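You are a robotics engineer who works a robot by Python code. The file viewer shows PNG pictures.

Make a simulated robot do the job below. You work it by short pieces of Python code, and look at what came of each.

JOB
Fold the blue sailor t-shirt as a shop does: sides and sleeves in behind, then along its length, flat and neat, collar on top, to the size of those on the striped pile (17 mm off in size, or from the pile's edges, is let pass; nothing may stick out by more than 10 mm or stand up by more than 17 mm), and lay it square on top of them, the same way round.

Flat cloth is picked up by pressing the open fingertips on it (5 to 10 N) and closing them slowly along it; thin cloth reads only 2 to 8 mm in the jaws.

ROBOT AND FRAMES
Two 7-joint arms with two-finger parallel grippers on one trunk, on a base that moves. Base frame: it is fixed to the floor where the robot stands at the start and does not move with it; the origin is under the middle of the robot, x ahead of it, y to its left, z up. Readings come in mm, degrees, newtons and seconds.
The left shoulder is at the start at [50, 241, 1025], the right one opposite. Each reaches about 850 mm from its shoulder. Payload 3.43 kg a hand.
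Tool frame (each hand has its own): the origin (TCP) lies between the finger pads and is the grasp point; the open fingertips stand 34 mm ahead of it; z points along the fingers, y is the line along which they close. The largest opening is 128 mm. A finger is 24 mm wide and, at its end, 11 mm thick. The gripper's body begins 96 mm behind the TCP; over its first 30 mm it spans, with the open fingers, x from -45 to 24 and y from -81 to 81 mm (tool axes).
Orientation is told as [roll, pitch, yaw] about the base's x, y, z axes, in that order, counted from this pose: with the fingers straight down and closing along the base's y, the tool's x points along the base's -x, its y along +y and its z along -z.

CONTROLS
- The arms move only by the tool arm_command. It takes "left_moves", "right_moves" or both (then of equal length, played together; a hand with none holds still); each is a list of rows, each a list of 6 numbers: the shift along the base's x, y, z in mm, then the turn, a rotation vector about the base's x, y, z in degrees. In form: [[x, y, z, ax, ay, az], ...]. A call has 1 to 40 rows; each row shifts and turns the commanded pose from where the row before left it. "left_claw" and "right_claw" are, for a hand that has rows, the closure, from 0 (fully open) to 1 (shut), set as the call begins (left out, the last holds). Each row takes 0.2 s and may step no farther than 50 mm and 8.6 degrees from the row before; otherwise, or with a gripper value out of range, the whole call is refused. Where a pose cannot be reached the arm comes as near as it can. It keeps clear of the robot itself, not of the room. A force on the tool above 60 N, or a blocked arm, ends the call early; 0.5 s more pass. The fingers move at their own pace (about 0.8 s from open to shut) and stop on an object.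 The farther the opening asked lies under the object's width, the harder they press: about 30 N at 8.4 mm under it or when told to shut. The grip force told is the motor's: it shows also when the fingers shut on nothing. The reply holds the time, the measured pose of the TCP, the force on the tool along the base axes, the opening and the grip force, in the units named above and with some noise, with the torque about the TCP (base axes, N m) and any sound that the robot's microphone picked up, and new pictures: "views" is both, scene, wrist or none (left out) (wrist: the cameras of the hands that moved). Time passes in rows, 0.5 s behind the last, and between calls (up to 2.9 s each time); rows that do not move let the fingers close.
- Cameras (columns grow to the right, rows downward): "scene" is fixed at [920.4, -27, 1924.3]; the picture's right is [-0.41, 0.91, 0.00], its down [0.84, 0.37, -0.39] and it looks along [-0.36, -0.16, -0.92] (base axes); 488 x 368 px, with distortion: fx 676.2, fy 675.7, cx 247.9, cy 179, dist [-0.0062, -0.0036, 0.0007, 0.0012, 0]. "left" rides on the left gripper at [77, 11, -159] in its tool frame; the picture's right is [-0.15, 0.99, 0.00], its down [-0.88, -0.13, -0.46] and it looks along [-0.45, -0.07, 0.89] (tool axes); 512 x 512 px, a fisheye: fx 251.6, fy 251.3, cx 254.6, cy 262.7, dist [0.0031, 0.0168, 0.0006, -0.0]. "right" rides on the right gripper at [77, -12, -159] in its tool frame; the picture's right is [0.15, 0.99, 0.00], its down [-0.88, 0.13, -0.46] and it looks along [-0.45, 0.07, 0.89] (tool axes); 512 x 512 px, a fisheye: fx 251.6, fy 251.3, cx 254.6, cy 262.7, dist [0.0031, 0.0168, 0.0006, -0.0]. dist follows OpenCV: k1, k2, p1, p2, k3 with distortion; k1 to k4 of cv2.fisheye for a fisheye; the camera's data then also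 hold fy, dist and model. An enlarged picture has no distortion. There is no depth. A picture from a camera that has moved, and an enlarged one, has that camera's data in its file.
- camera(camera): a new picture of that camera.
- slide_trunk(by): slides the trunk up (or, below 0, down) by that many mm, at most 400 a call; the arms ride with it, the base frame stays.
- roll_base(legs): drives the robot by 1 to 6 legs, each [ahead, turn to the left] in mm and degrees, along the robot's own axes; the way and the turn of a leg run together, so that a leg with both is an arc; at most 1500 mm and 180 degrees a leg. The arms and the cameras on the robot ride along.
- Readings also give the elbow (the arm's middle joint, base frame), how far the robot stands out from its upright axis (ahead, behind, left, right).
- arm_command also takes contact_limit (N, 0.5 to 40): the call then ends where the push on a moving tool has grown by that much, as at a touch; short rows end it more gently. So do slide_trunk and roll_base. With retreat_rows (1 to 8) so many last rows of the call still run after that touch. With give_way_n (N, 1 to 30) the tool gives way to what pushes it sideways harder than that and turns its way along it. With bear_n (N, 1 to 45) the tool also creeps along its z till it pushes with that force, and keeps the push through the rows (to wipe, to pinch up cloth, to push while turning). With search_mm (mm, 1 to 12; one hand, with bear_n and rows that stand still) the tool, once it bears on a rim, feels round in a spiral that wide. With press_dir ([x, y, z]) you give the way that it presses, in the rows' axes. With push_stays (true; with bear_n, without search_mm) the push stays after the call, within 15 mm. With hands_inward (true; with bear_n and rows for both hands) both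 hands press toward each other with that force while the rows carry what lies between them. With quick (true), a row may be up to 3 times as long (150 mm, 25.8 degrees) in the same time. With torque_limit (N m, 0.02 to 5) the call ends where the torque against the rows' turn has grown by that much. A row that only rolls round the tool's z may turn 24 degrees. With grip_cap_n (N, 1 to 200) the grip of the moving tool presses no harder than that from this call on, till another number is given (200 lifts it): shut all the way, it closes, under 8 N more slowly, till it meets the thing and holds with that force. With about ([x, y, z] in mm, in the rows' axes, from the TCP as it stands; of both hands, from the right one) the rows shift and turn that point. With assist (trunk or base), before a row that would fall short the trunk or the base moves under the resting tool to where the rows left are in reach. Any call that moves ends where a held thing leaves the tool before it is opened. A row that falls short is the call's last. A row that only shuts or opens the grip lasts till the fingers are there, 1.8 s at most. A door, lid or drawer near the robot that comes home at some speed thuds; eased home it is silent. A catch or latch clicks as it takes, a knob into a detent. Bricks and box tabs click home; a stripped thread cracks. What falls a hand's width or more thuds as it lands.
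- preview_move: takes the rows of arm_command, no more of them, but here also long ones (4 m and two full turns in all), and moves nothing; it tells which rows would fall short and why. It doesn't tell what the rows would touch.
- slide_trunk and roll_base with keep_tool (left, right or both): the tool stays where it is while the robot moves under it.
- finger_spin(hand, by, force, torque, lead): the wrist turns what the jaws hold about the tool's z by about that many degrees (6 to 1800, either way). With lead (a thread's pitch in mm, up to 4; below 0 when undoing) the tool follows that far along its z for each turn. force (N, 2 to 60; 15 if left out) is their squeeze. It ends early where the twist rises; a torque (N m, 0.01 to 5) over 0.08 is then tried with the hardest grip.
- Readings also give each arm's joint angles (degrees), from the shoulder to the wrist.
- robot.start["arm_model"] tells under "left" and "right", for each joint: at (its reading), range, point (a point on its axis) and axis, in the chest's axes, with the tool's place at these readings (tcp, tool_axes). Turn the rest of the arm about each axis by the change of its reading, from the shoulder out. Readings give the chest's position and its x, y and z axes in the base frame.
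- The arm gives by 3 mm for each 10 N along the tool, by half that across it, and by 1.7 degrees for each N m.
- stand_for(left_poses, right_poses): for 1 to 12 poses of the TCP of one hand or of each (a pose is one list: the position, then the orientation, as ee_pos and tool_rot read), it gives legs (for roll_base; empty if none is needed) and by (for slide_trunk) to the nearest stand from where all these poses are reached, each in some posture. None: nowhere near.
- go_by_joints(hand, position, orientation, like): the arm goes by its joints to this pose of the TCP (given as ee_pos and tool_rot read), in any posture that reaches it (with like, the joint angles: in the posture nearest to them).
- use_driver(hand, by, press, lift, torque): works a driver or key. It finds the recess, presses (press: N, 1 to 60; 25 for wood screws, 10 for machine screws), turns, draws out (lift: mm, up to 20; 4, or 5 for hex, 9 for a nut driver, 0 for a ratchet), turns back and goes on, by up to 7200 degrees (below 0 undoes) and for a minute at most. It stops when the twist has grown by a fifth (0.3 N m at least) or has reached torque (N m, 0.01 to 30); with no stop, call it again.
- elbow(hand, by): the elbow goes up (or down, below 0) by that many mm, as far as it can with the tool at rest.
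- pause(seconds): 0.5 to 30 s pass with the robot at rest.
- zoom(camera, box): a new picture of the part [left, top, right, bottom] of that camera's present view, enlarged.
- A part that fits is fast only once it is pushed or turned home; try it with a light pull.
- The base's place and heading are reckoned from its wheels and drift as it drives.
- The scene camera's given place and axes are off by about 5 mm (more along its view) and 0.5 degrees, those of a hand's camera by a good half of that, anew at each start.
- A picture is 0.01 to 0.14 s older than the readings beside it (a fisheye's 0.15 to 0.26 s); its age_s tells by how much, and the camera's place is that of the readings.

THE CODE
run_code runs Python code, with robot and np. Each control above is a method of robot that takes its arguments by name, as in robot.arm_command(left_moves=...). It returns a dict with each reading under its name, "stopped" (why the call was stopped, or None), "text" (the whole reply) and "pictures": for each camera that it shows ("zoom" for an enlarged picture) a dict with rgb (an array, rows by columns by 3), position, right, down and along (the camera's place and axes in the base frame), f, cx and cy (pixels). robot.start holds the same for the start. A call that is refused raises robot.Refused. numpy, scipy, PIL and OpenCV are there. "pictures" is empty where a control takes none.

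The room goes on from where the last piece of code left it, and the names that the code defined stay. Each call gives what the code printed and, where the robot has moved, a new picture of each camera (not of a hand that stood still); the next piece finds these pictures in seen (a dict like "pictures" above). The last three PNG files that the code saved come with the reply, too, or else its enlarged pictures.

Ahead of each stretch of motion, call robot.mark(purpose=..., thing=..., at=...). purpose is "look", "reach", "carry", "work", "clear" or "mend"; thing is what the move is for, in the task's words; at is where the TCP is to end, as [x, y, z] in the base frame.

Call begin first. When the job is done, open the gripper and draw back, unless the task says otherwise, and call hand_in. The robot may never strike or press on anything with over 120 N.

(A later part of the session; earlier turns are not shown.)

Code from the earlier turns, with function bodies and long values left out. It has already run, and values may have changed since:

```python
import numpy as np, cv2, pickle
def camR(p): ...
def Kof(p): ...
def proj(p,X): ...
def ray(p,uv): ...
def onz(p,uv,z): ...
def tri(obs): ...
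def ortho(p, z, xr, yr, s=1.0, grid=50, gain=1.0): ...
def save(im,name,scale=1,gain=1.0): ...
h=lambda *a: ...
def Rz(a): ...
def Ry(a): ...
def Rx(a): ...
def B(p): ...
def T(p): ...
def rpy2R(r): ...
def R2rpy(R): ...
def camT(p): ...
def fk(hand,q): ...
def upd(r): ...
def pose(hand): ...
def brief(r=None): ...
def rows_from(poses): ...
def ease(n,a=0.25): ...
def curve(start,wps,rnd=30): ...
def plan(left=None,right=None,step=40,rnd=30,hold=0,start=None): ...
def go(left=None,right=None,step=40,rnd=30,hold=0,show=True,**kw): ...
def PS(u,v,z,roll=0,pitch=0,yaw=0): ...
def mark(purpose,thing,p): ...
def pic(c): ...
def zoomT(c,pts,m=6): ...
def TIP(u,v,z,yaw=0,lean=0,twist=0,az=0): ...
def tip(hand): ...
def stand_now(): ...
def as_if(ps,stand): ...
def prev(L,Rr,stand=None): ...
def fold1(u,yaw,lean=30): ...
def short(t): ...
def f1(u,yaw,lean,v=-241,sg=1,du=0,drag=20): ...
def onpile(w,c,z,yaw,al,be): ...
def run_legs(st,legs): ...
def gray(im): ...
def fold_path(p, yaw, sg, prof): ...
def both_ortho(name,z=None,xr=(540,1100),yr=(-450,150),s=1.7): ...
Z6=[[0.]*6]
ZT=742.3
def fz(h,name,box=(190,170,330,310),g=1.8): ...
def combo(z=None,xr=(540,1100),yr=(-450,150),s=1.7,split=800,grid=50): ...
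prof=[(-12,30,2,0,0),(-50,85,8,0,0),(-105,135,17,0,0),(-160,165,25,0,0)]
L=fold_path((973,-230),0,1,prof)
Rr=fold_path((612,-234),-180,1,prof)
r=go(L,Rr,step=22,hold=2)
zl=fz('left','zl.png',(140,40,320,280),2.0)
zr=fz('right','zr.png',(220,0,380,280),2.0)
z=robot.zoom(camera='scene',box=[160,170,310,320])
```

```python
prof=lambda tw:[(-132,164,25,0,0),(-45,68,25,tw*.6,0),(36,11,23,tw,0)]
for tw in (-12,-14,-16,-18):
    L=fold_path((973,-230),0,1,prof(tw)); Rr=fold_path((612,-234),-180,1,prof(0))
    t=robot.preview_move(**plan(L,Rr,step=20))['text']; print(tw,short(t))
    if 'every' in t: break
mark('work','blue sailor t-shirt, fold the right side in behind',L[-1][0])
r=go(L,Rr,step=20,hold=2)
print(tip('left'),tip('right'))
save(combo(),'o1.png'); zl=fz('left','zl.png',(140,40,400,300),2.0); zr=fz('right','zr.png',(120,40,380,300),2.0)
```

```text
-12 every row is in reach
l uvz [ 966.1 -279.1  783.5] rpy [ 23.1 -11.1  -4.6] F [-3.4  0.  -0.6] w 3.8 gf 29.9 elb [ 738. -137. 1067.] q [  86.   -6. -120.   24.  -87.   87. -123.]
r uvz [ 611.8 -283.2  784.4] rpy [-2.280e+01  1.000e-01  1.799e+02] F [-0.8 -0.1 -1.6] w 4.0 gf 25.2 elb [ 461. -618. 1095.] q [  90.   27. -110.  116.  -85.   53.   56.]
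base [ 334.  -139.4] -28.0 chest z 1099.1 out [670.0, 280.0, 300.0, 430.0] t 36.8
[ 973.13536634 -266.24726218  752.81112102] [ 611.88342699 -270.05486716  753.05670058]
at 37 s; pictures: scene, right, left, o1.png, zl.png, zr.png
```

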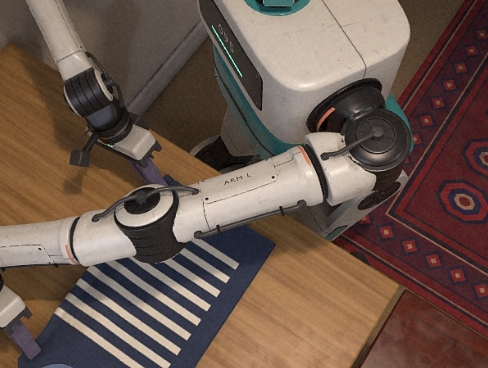

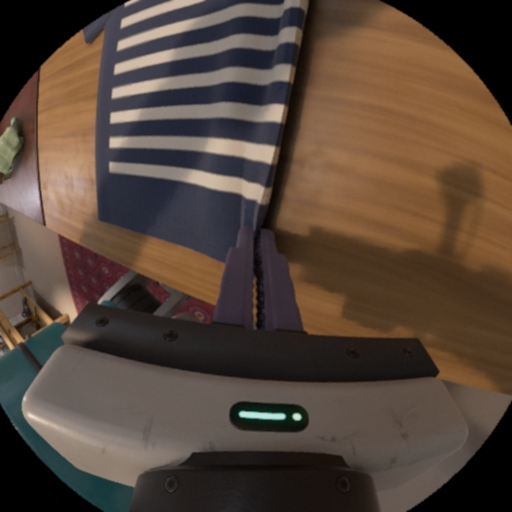

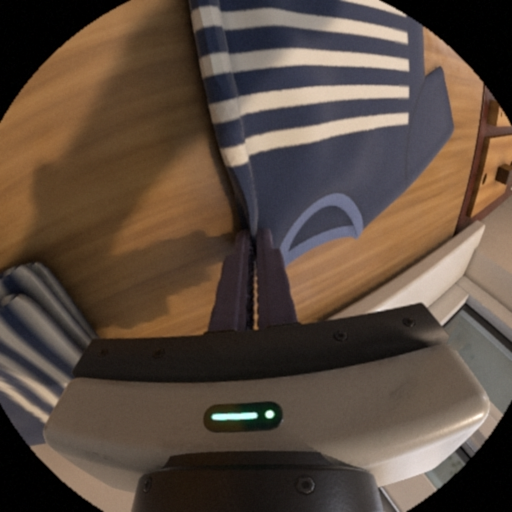

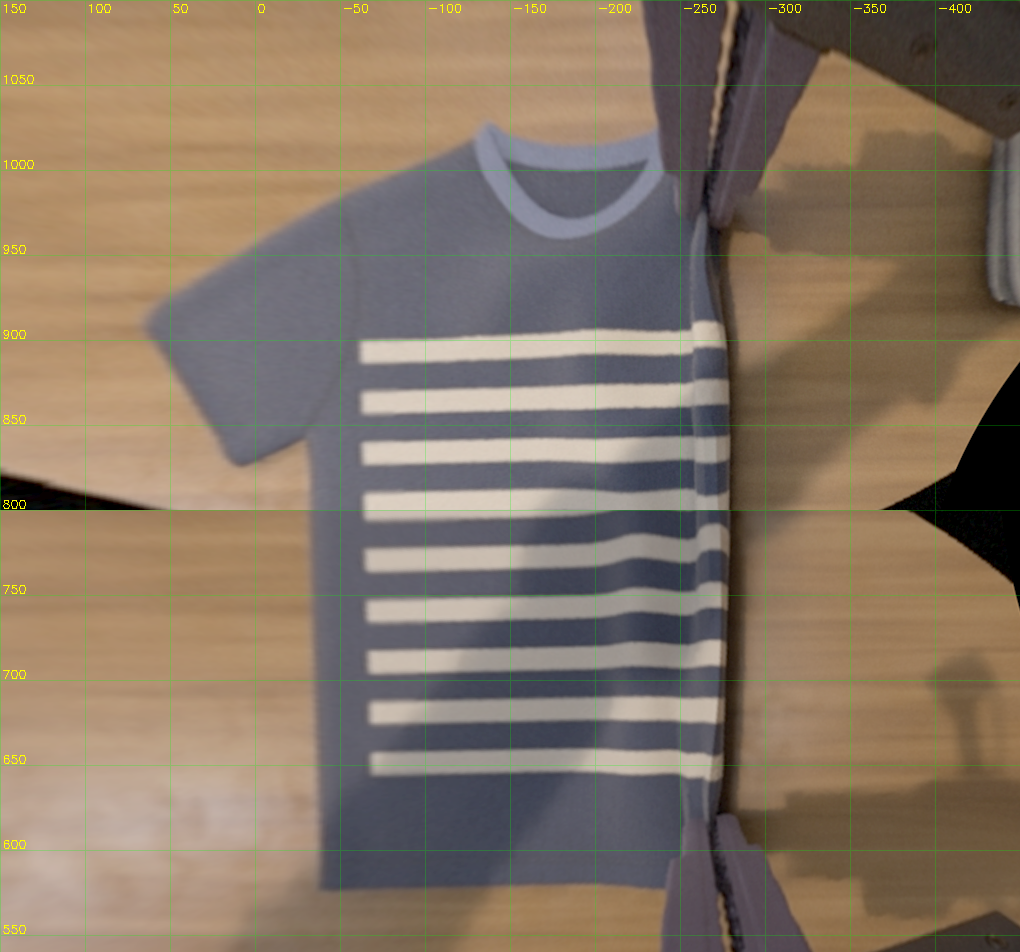

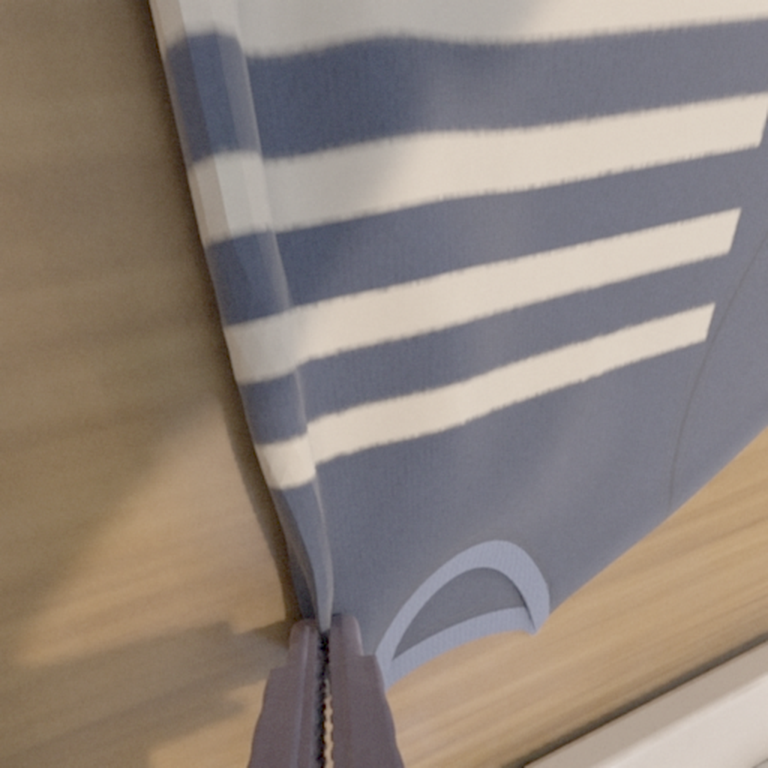

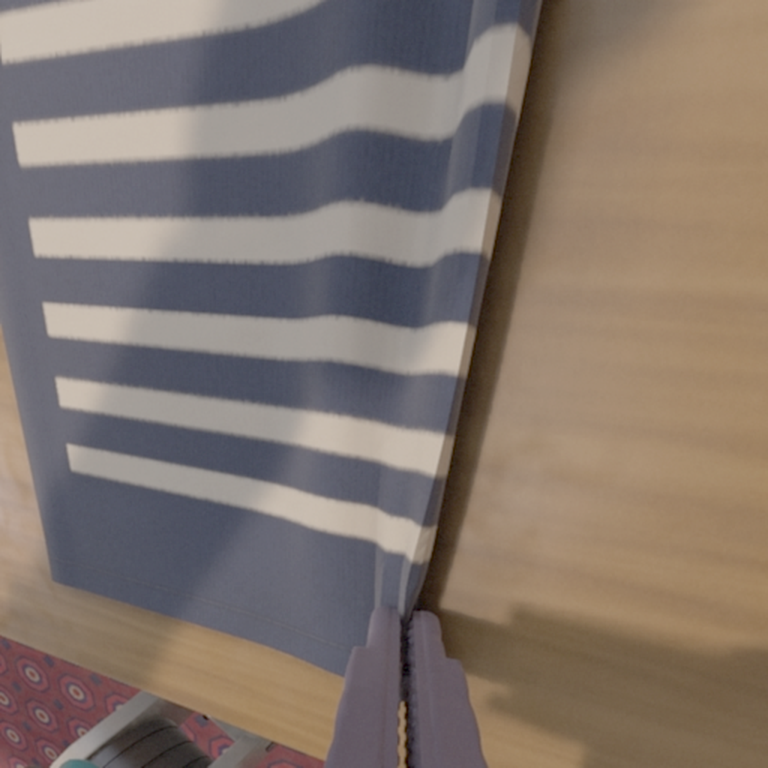

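```python
def hz(c,xr,yr,z=750):
    return zoomT(c,[[x,y,z] for x in xr for y in yr]+[[np.mean(xr),y,z] for y in yr]+[[x,np.mean(yr),z] for x in xr],2)
a=hz('left',(780,920),(-300,-120)); b=hz('right',(660,820),(-300,-120)); c=hz('scene',(600,850),(-300,-30))
save(a['rgb'],'zl.png',2,gain=1.8); save(b['rgb'],'zr.png',2,gain=1.8); save(c['rgb'],'z3.png',2,gain=1.6)
print(a['position'],b['position'])
```

```text
[ 858.2005922  -322.35035837  916.8       ] [ 688.37053835 -335.13952606  935.        ]
at 37 s; pictures: zl.png, zr.png, z3.png
```

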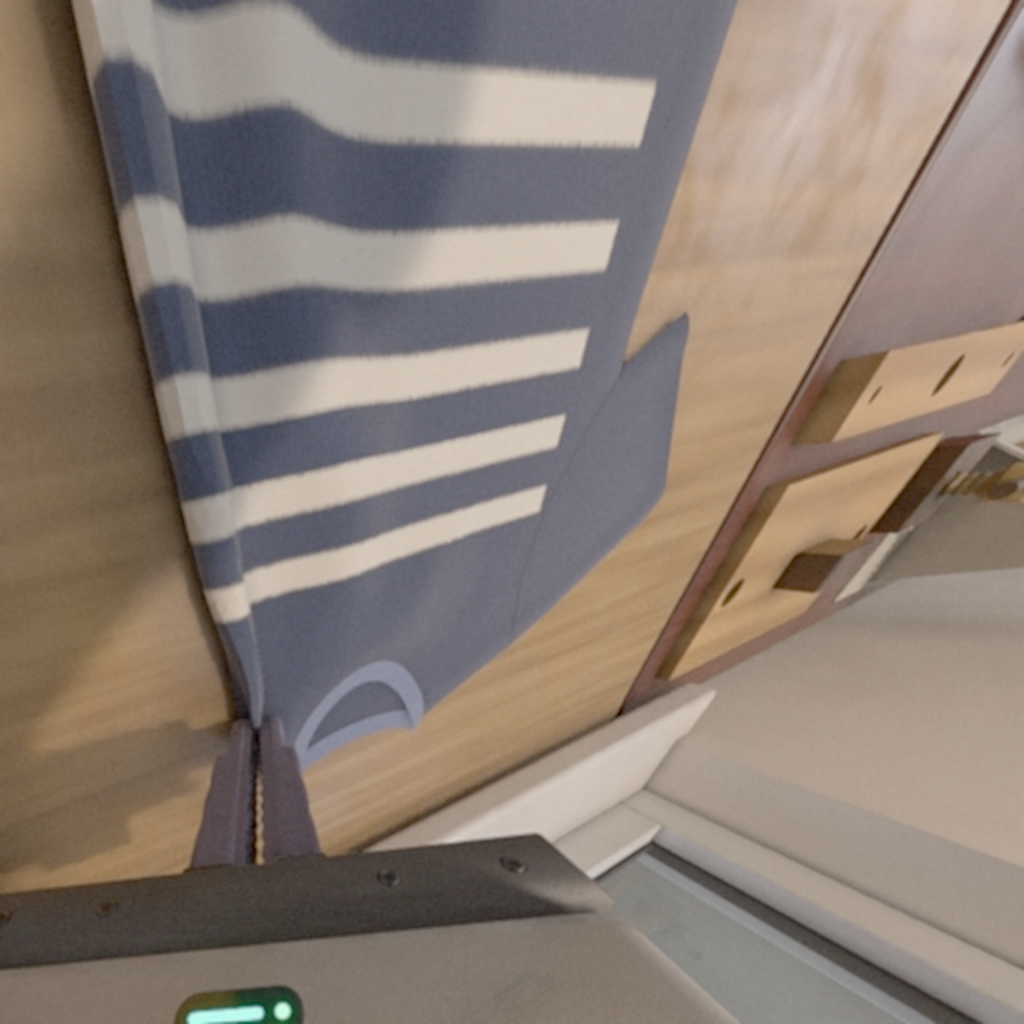

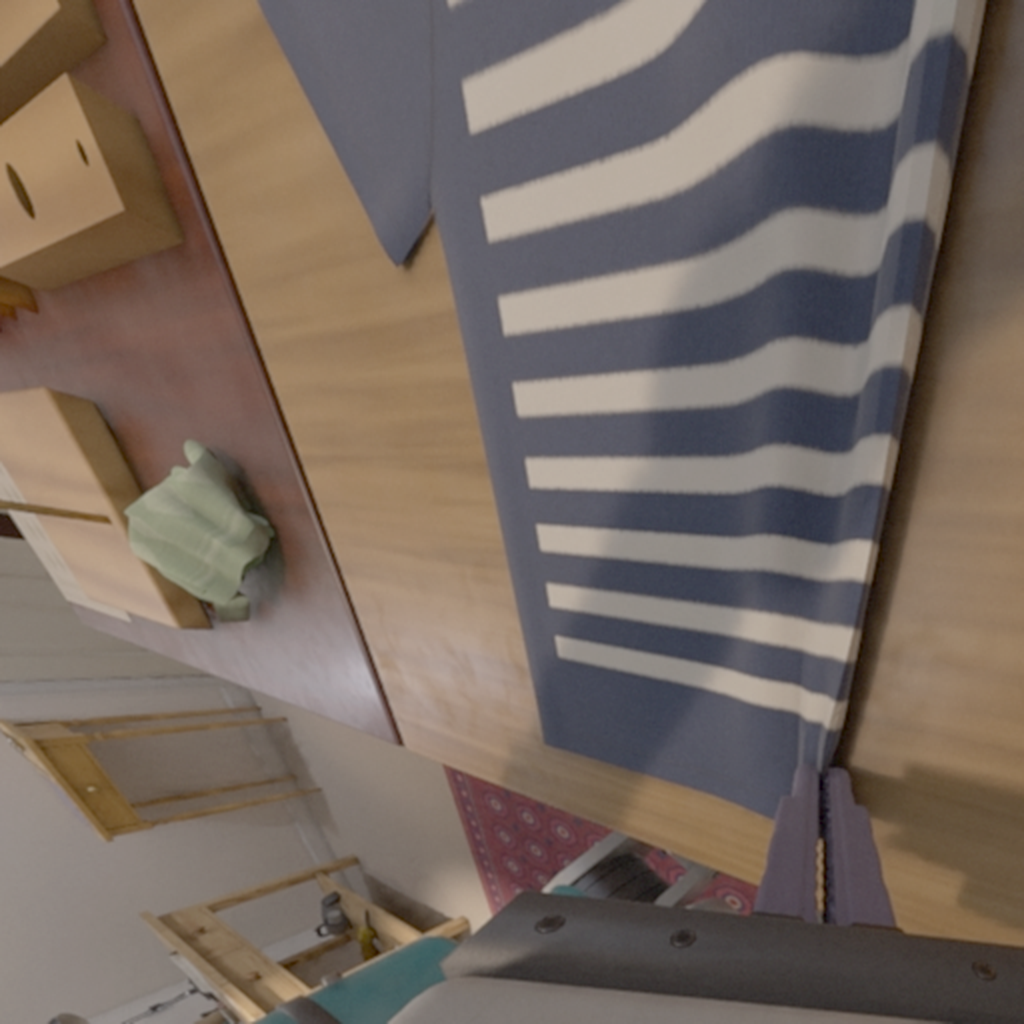

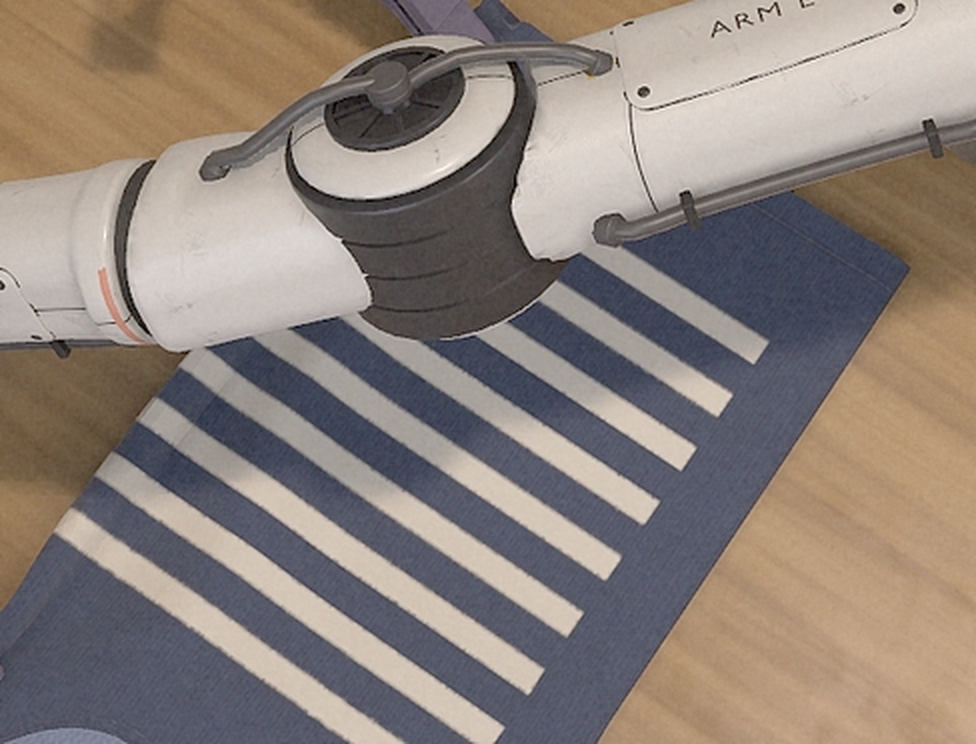

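```python
def stripe_edges(p,v,z,ur=(630,930),step=0.25):
    us=np.arange(ur[0],ur[1],step); P=np.stack([us,np.full_like(us,v),np.full_like(us,z)],1); uv=proj(p,P).astype(np.float32)
    H,W=p['rgb'].shape[:2]; ok=(uv[:,0]>1)&(uv[:,0]<W-2)&(uv[:,1]>1)&(uv[:,1]<H-2)
    g=cv2.remap(p['rgb'][...,0].astype(np.float32),uv[:,0][None],uv[:,1][None],cv2.INTER_LINEAR)[0]
    ok&=g>4
    if ok.sum()<20: return []
    th=(np.percentile(g[ok],20)+np.percentile(g[ok],85))/2; b=g>th
    return [(us[i],1 if b[i+1] else -1) for i in range(len(us)-1) if b[i]!=b[i+1] and ok[max(i-6,0):i+7].all()]
def prof_stereo(pa,pb,v,zs=np.arange(736,780,.5),ur=(740,850)):
    # for each edge of picture a, height at which it meets an edge of picture b
    res={}
    for z in zs:
        ea=stripe_edges(pa,v,z,ur); eb=stripe_edges(pb,v,z,ur)
        for ua,sa in ea:
            for ub,sb in eb:
                if sa==sb and abs(ua-ub)<0.6: res.setdefault((round(ua/6),sa),[]).append((ua,z))
    return sorted((round(np.mean([x[0] for x in w])),round(np.mean([x[1] for x in w]),1)) for w in res.values())
for v in range(-90,-275,-10): print(v,prof_stereo(a,b,v,np.arange(736,768,.5)))
```

```text
-90 [(768, np.float64(752.1)), (769, np.float64(765.5)), (774, np.float64(764.9)), (774, np.float64(766.0)), (780, np.float64(750.0)), (781, np.float64(765.7)), (787, np.float64(765.8)), (787, np.float64(766.1)), (791, np.float64(765.5)), (792, np.float64(765.1)), (797, np.float64(758.2)), (798, np.float64(766.9)), (802, np.float64(764.8)), (804, np.float64(765.5)), (810, np.float64(749.0)), (812, np.float64(762.9)), (817, np.float64(765.3)), (820, np.float64(764.8)), (821, np.float64(764.1)), (827, np.float64(756.2)), (827, np.float64(765.0)), (832, np.float64(767.1)), (840, np.float64(739.8))]
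-100 [(766, np.float64(739.5)), (780, np.float64(739.5)), (781, np.float64(767.0)), (797, np.float64(739.5)), (810, np.float64(739.5)), (827, np.float64(739.8)), (840, np.float64(740.0))]
-110 [(766, np.float64(739.5)), (780, np.float64(739.5)), (780, np.float64(767.5)), (797, np.float64(739.8)), (810, np.float64(739.5)), (828, np.float64(739.8)), (841, np.float64(739.5))]
-120 [(766, np.float64(739.5)), (780, np.float64(739.5)), (780, np.float64(767.5)), (797, np.float64(739.5)), (810, np.float64(739.5)), (828, np.float64(739.5)), (841, np.float64(739.8))]
-130 [(767, np.float64(739.5)), (780, np.float64(739.5)), (797, np.float64(739.5)), (811, np.float64(739.5)), (828, np.float64(739.8)), (841, np.float64(740.0))]
-140 [(767, np.float64(739.5)), (780, np.float64(739.5)), (798, np.float64(739.5)), (811, np.float64(739.8)), (828, np.float64(739.5)), (842, np.float64(739.8))]
-150 [(768, np.float64(739.5)), (780, np.float64(739.5)), (798, np.float64(739.5)), (811, np.float64(739.8)), (828, np.float64(739.8)), (842, np.float64(740.0))]
-160 [(768, np.float64(739.5)), (780, np.float64(739.8)), (781, np.float64(767.5)), (798, np.float64(739.5)), (812, np.float64(739.5)), (828, np.float64(739.8)), (842, np.float64(740.0))]
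-170 [(768, np.float64(739.8)), (781, np.float64(739.5)), (782, np.float64(767.5)), (799, np.float64(739.5)), (812, np.float64(740.0)), (829, np.float64(740.5)), (843, np.float64(741.2))]
-180 [(768, np.float64(739.8)), (781, np.float64(739.5)), (782, np.float64(767.2)), (799, np.float64(740.2)), (812, np.float64(740.5)), (828, np.float64(741.8)), (843, np.float64(743.8))]
-190 [(768, np.float64(739.8)), (781, np.float64(740.0)), (782, np.float64(767.5)), (799, np.float64(741.0)), (812, np.float64(742.0)), (828, np.float64(744.0)), (843, np.float64(746.5))]
-200 [(768, np.float64(741.2)), (782, np.float64(741.8)), (799, np.float64(742.8)), (812, np.float64(744.2)), (828, np.float64(746.8)), (843, np.float64(749.2))]
-210 [(768, np.float64(744.2)), (782, np.float64(744.8)), (799, np.float64(745.2)), (812, np.float64(747.2)), (829, np.float64(749.2)), (843, np.float64(750.5)), (843, np.float64(751.2))]
-220 [(782, np.float64(749.0)), (799, np.float64(749.2)), (812, np.float64(750.0)), (830, np.float64(751.0)), (844, np.float64(751.0))]
-230 [(782, np.float64(751.2)), (799, np.float64(750.8)), (813, np.float64(750.5)), (830, np.float64(750.5)), (844, np.float64(749.0))]
-240 [(782, np.float64(749.0)), (800, np.float64(748.5)), (813, np.float64(747.5)), (830, np.float64(747.0)), (844, np.float64(746.2))]
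-250 [(782, np.float64(745.0)), (799, np.float64(745.0)), (813, np.float64(744.2)), (813, np.float64(745.0)), (830, np.float64(744.2)), (844, np.float64(744.5))]
-260 [(781, np.float64(747.0)), (799, np.float64(746.8)), (812, np.float64(746.8)), (830, np.float64(746.8)), (843, np.float64(746.8))]
-270 [(782, np.float64(759.2)), (800, np.float64(759.5)), (813, np.float64(759.8)), (831, np.float64(759.8))]
at 37 s; pictures: none, as the robot has not moved
```

```python
for tw in (-14,-16,-18,-20):
    L=fold_path((970,-230),0,1,[(58,10,22,tw,0)]); Rr=fold_path((614,-234),-180,1,[(58,10,24,0,0)])
    t=robot.preview_move(**plan(L,Rr,step=8))['text']; print(tw,short(t))
    if 'every' in t: break
mark('work','blue sailor t-shirt, fold the right side in behind',L[-1][0])
r=go(L,Rr,step=8)
a=hz('left',(780,920),(-320,-140)); b=hz('right',(660,820),(-320,-140))
for v in range(-190,-295,-10): print(v,[(u,float(z)) for u,z in prof_stereo(a,b,v,np.arange(736,764,.5))])
save(combo(),'o1.png')
```

```text
-14 every row is in reach
l uvz [ 962.3 -300.1  782.3] rpy [ 22.8 -12.7  -5.5] F [-3.5  0.3 -1.5] w 3.8 gf 29.7 elb [ 711. -165. 1051.] q [  83.  -13. -121.   12.  -87.   87. -127.]
r uvz [ 614.3 -304.8  783.7] rpy [-23.8   0.  179.9] F [-2.9  0.4 -1.5] w 4.0 gf 25.6 elb [ 444. -630. 1092.] q [  90.   31. -109.  115.  -83.   53.   50.]
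base [ 334.  -139.4] -28.0 chest z 1099.1 out [680.0, 280.0, 300.0, 450.0] t 38.1
-190 [(768, 739.8), (782, 740.0), (799, 739.8), (812, 740.0), (830, 740.5), (842, 741.8)]
-200 [(769, 739.5), (782, 740.0), (799, 740.0), (812, 740.0), (829, 741.5), (842, 744.8)]
-210 [(770, 739.5), (782, 740.0), (799, 740.2), (812, 741.0), (830, 743.5), (842, 746.8)]
-220 [(770, 740.5), (782, 740.2), (800, 741.0), (813, 742.2), (829, 745.8), (842, 749.5)]
-230 [(770, 743.2), (782, 743.2), (799, 743.2), (813, 744.8), (830, 748.5), (843, 751.0)]
-240 [(770, 749.0), (782, 748.5), (800, 748.2), (813, 749.2), (830, 751.0), (843, 751.8)]
-250 [(782, 751.0), (800, 750.8), (813, 751.0), (830, 750.5), (844, 750.0)]
-260 [(782, 749.8), (801, 748.5), (813, 749.0), (830, 747.2), (844, 747.0)]
-270 [(782, 745.2), (800, 745.0), (813, 745.0), (830, 744.5), (844, 745.0)]
-280 [(782, 746.0), (800, 745.8), (813, 746.0), (813, 746.5), (830, 746.0), (844, 746.2)]
-290 [(782, 754.8), (800, 755.8), (813, 756.2), (831, 756.8)]
at 38 s; pictures: scene, right, left, o1.png
```

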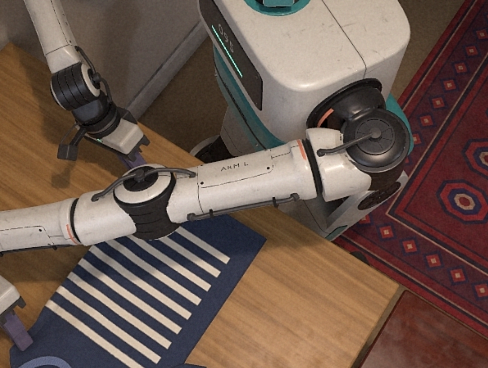

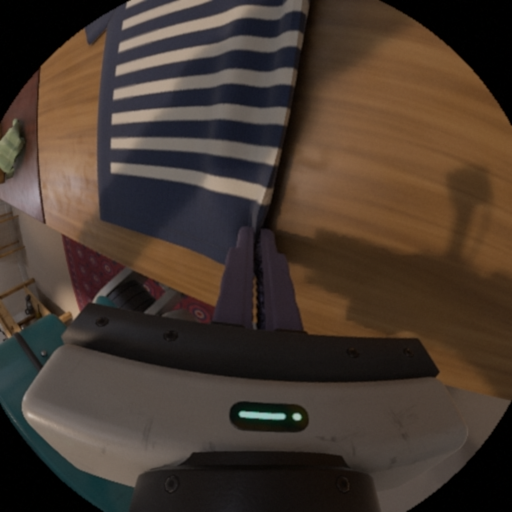

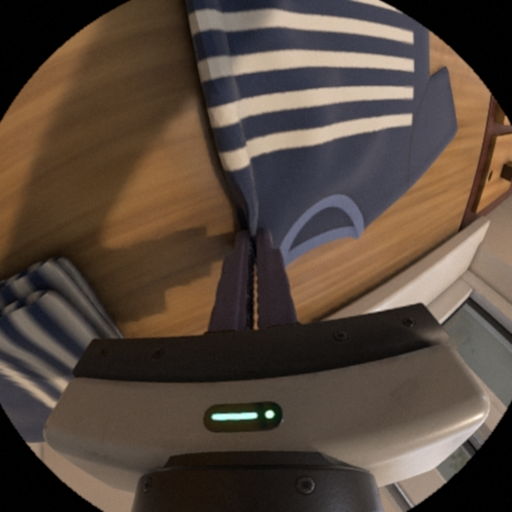

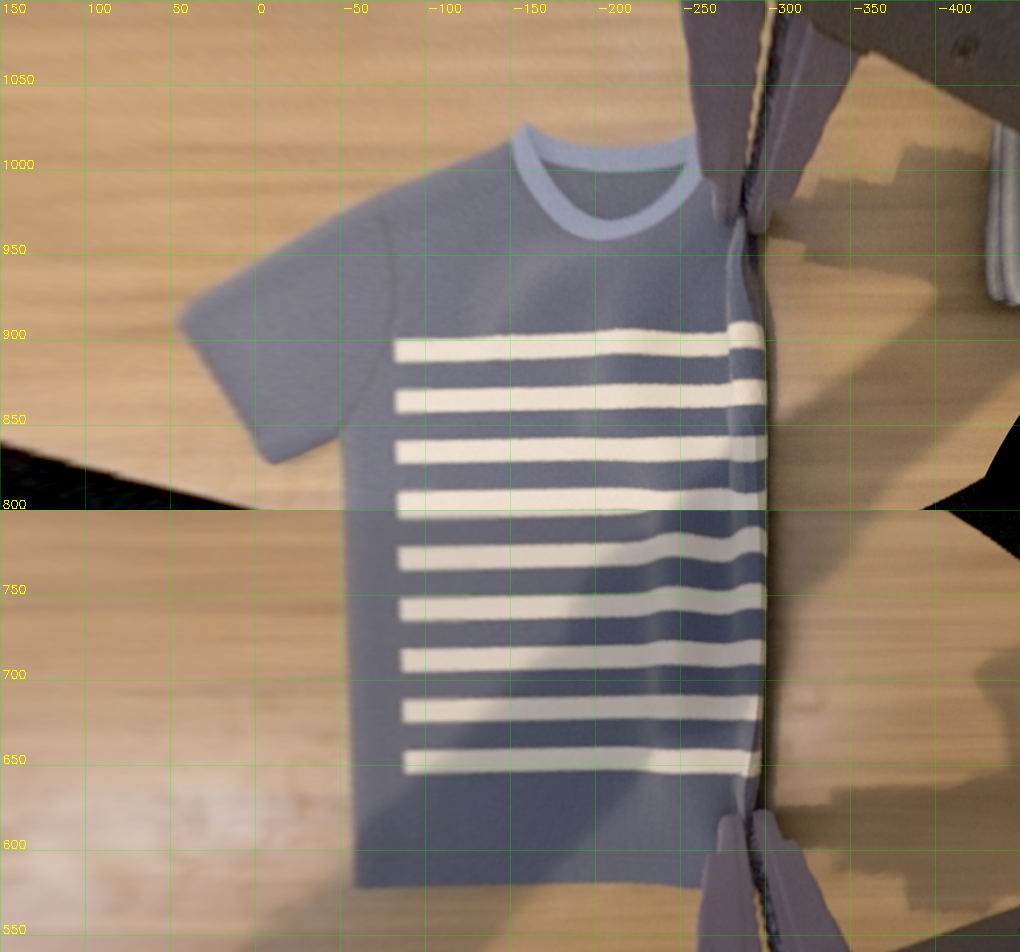

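```python
import matplotlib
```

```text
Traceback (most recent call last):
  File "code30", line 1, in <module>
    import matplotlib
ModuleNotFoundError: No module named 'matplotlib'
at 38 s; pictures: none, as the robot has not moved
```

```python
a2=hz('left',(850,1020),(-300,-120)); b2=hz('right',(570,720),(-310,-200))
def stretch(im,lo=2,hi=80):
    g=cv2.GaussianBlur(im.astype(np.float32).mean(2),(0,0),2); l,h=np.percentile(g,[lo,hi]); return np.clip((g-l)/(h-l)*255,0,255).astype(np.uint8)
o=ortho(a2,741,(800,1040),(-320,-60),4,0); g=cv2.GaussianBlur(o[...,2].astype(np.float32),(0,0),4); m=np.median(g[300:450,300:700])
save(np.clip((g/m-0.7)/0.6*255,0,255).astype(np.uint8),'o1.png')
save(b2['rgb'],'zr.png',2,gain=1.8)
for k,(ur) in enumerate([(880,912),(850,880)]):
    print([ (v,[round(float(e[0]),1) for e in stripe_edges(a2,v,740,(850,915),0.1)]) for v in range(-90,-290,-10)]); break
print(a2['position'])
```

```text
[(-90, [858.4, 871.4, 888.8, 902.2]), (-100, [858.5, 871.7, 888.9, 902.2]), (-110, [858.8, 872.0, 889.2, 902.3]), (-120, [858.8, 872.0, 889.4, 902.4]), (-130, [859.1, 872.3, 889.6, 903.3]), (-140, [859.2, 872.6, 890.2, 904.2]), (-150, [859.4, 872.9, 890.5, 904.0]), (-160, [859.5, 872.7, 890.3, 904.5]), (-170, [859.7, 873.1, 890.9, 904.7]), (-180, [859.8, 873.3, 891.5, 905.4]), (-190, [860.2, 873.9, 891.9, 905.4]), (-200, [860.3, 874.3, 893.1, 906.9]), (-210, [860.5, 874.9, 893.8, 908.1]), (-220, [860.7, 875.1, 893.6, 908.1]), (-230, [861.0, 874.8, 893.0, 907.1]), (-240, [861.0, 874.7, 892.5, 906.3]), (-250, [860.9, 874.6, 891.9, 905.3]), (-260, [861.0, 874.0, 892.0, 905.7]), (-270, [861.4, 874.4, 892.0, 905.8]), (-280, [862.3, 877.1, 897.0, 911.7])]
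[ 850.13709466 -340.71009713  912.8       ]
at 38 s; pictures: o1.png, zr.png
```

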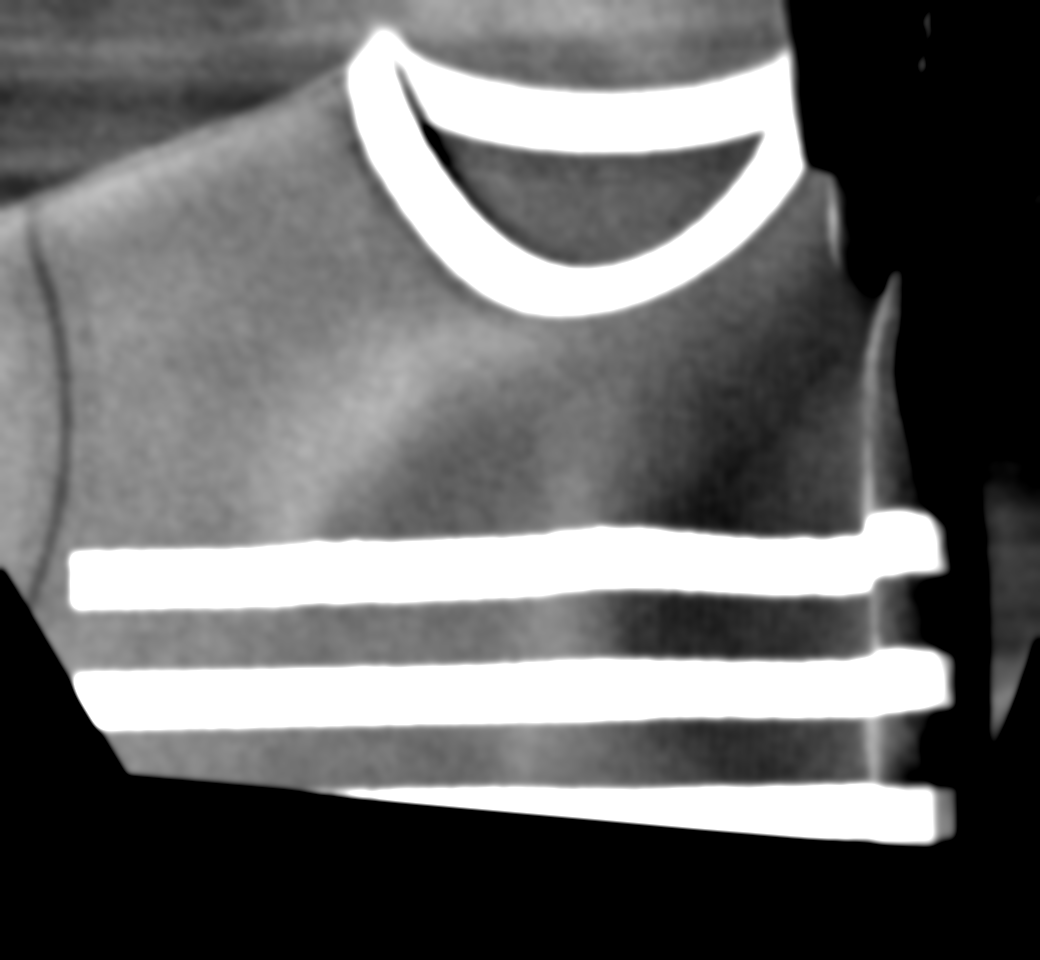

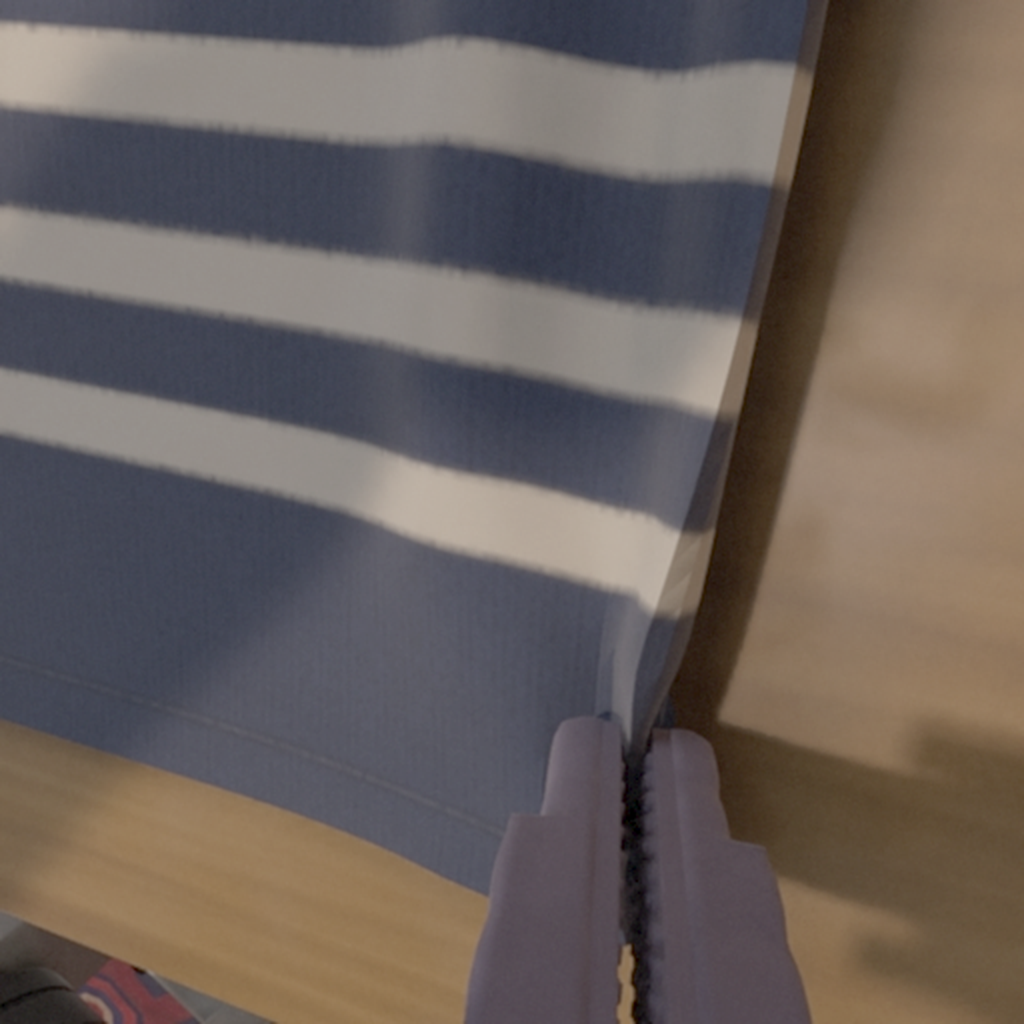

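```python
mark('clear','blue sailor t-shirt',TIP(965,-310,ZT+60,0)[0])
r=upd(robot.arm_command(left_moves=Z6*3,right_moves=Z6*3,left_claw=1-22/128,right_claw=1-22/128)); brief(r)
zl=fz('left','zl.png',(160,100,360,300),2.0); zr=fz('right','zr.png',(160,100,360,300),2.0)
save(combo(),'o1.png')
```

```text
l uvz [ 962.4 -300.1  782.2] rpy [ 22.8 -12.7  -5.5] F [-3.3  0.1 -1.6] w 21.8 gf 0.1 elb [ 711. -165. 1051.] q [  83.  -13. -121.   12.  -87.   87. -127.]
r uvz [ 614.2 -304.8  783.7] rpy [-23.8   0.  179.9] F [-3.5  0.  -1.5] w 22.0 gf 0.0 elb [ 444. -630. 1092.] q [  90.   31. -109.  115.  -83.   53.   50.]
base [ 334.  -139.4] -28.0 chest z 1099.1 out [680.0, 280.0, 300.0, 450.0] t 39.3
at 39 s; pictures: scene, right, left, zl.png, zr.png, o1.png
```

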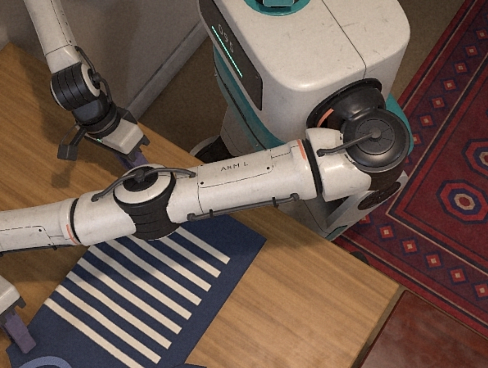

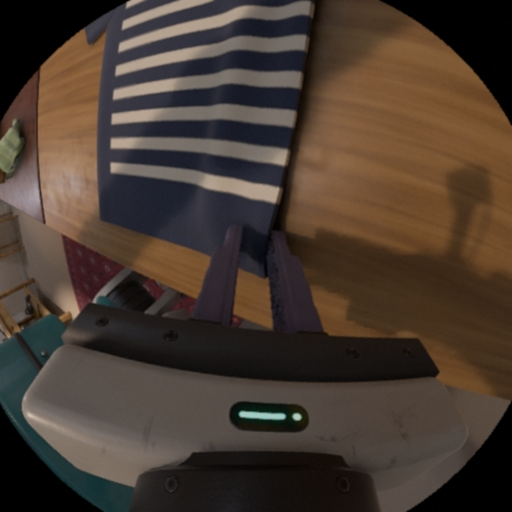

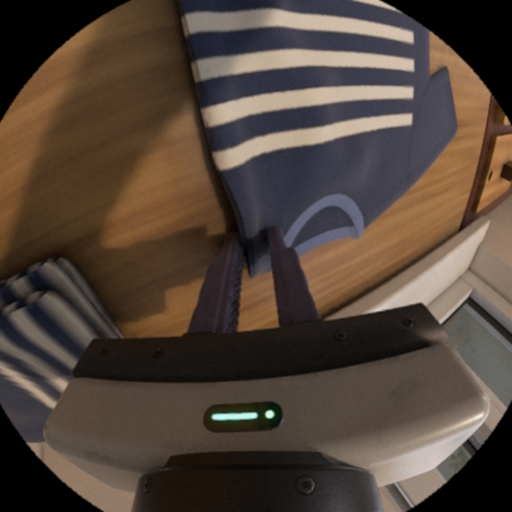

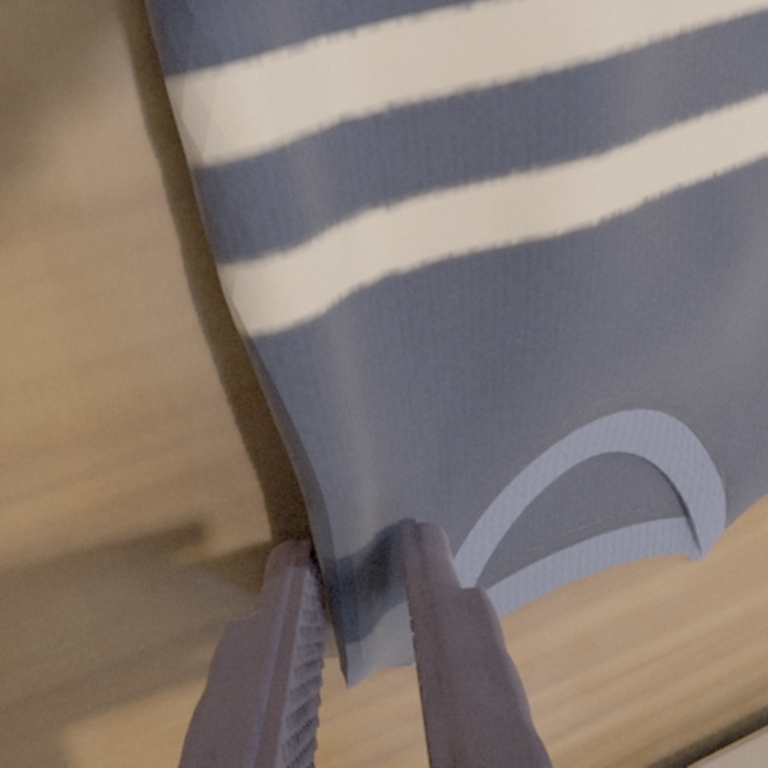

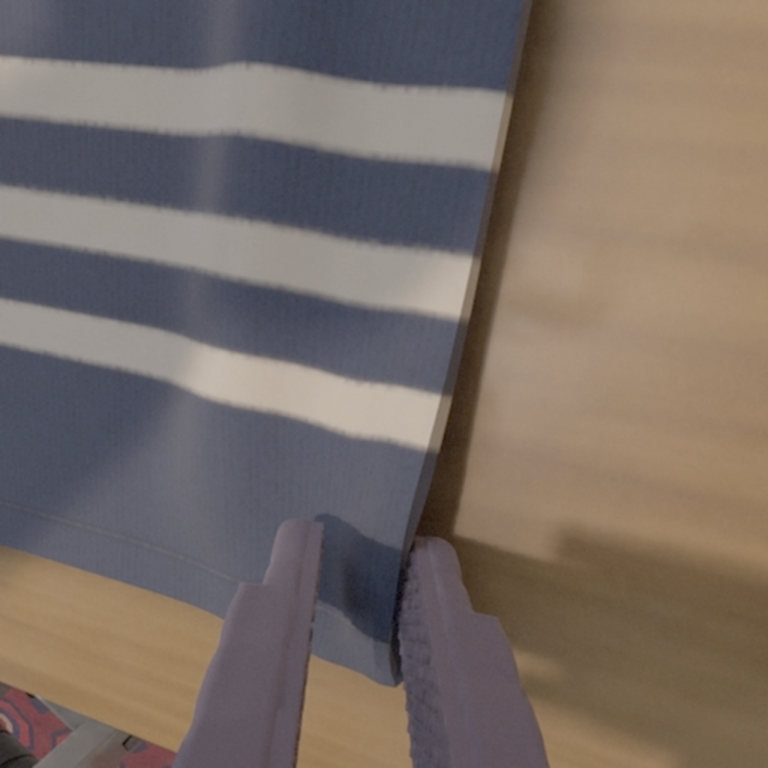

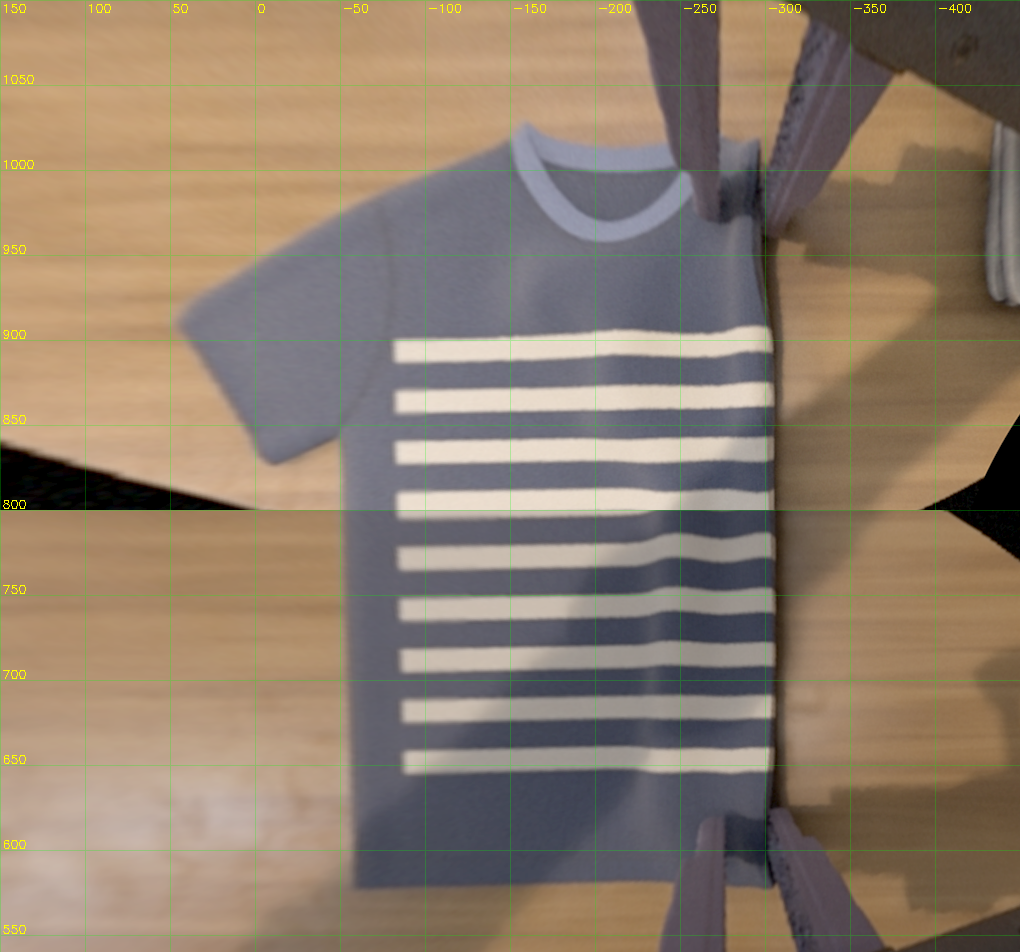

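```python
for tw in (-16,-18,-20,-22):
    L=fold_path((970,-230),0,1,[(78,24,22,tw,0),(72,60,15,tw,-5),(30,110,0,-10,-10)]); Rr=fold_path((614,-234),-180,1,[(78,24,24,0,0),(72,60,15,0,0),(30,110,0,0,5)])
    t=robot.preview_move(**plan(L,Rr,step=25,rnd=12))['text']; print(tw,short(t))
    if 'every' in t: break
mark('clear','blue sailor t-shirt',L[-1][0])
r=go(L,Rr,step=25,rnd=12)
save(combo(z=741),'o1.png')
a=hz('left',(740,920),(-320,-140)); b=hz('right',(660,860),(-320,-140))
for v in range(-180,-315,-10): print(v,[(u,float(z)) for u,z in prof_stereo(a,b,v,np.arange(736,764,.5),(700,880))])
```

```text
-16 every row is in reach
l uvz [ 954.9 -260.2  886.4] rpy [-0.1 -9.9  0. ] F [-1.5  0.6 -0.6] w 21.8 gf 0.0 elb [ 794.   13. 1165.] q [ 104.   24. -112.   70.  -81.   77. -108.]
r uvz [ 619.1 -264.5  886.3] rpy [  -0.2    0.  -179.9] F [-1.6 -2.6 -0.7] w 22.0 gf 0.1 elb [ 513. -535. 1202.] q [ 110.    8. -103.  113.  -75.   73.   72.]
base [ 334.  -139.5] -28.0 chest z 1099.6 out [640.0, 280.0, 420.0, 330.0] t 41.7
-180 [(738, 738.8), (751, 738.8), (768, 738.0), (781, 738.0), (798, 738.5), (812, 738.0), (829, 739.0), (842, 738.5), (859, 739.0), (872, 740.0)]
-190 [(738, 738.2), (751, 738.5), (768, 738.2), (781, 738.5), (799, 738.2), (812, 738.0), (829, 738.5), (842, 739.0), (859, 740.2), (872, 741.2)]
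-200 [(738, 737.8), (751, 738.5), (768, 738.2), (782, 738.5), (799, 738.2), (812, 738.2), (829, 739.2), (842, 741.8), (859, 743.8), (872, 744.8)]
-210 [(738, 739.0), (751, 738.8), (769, 738.5), (782, 738.5), (799, 738.0), (812, 738.2), (829, 740.5), (842, 744.2), (859, 747.2), (872, 748.2)]
-220 [(738, 739.0), (751, 738.2), (769, 738.2), (782, 738.5), (799, 738.5), (812, 739.5), (829, 742.8), (842, 747.0), (859, 750.2), (872, 751.0)]
-230 [(738, 740.8), (752, 740.5), (769, 740.0), (782, 739.8), (799, 740.5), (812, 741.5), (829, 745.5), (842, 748.5), (859, 750.5), (872, 751.0)]
-240 [(738, 746.0), (752, 745.5), (769, 744.8), (782, 744.8), (799, 744.5), (812, 745.5), (829, 748.0), (842, 749.5), (860, 749.0), (873, 748.2)]
-250 [(739, 750.8), (752, 750.0), (769, 749.2), (782, 748.8), (799, 748.5), (813, 748.0), (830, 748.8), (843, 748.2), (860, 746.5), (873, 746.0)]
-260 [(739, 750.0), (752, 749.8), (769, 749.0), (782, 748.5), (800, 748.2), (813, 748.2), (830, 746.8), (843, 746.0), (860, 744.8), (873, 744.2)]
-270 [(739, 746.0), (752, 746.2), (769, 745.5), (782, 745.2), (800, 745.2), (813, 744.2), (813, 745.5), (830, 744.2), (843, 743.2), (843, 744.2), (860, 743.8), (873, 744.0)]
-280 [(739, 744.8), (752, 744.8), (769, 744.0), (782, 744.0), (799, 743.5), (813, 743.5), (830, 744.2), (843, 744.5), (860, 745.0), (874, 745.0)]
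-290 [(739, 746.5), (752, 746.5), (769, 746.5), (782, 746.5), (799, 747.0), (813, 747.0), (830, 747.5), (843, 748.2), (843, 749.2), (860, 749.5), (874, 749.5)]
-300 [(739, 748.5), (752, 749.2), (769, 749.5), (782, 750.0), (800, 750.5), (813, 750.5), (813, 751.8), (830, 751.2), (843, 752.2), (861, 752.5), (874, 752.5)]
-310 [(721, 746.1), (724, 749.0), (725, 748.5), (731, 751.5), (734, 759.4), (739, 741.2), (741, 762.0), (741, 763.2), (743, 750.5), (752, 749.8), (752, 752.9), (753, 755.2), (761, 751.8), (763, 756.8), (768, 758.0), (769, 758.8), (774, 747.2), (776, 748.1), (779, 748.8), (780, 749.6), (784, 743.2), (804, 742.7), (804, 751.2), (810, 746.7), (811, 746.5), (816, 756.4), (842, 747.5), (851, 759.7), (852, 758.2), (866, 763.2), (869, 762.8), (870, 761.8)]
at 42 s; pictures: scene, right, left, o1.png
```

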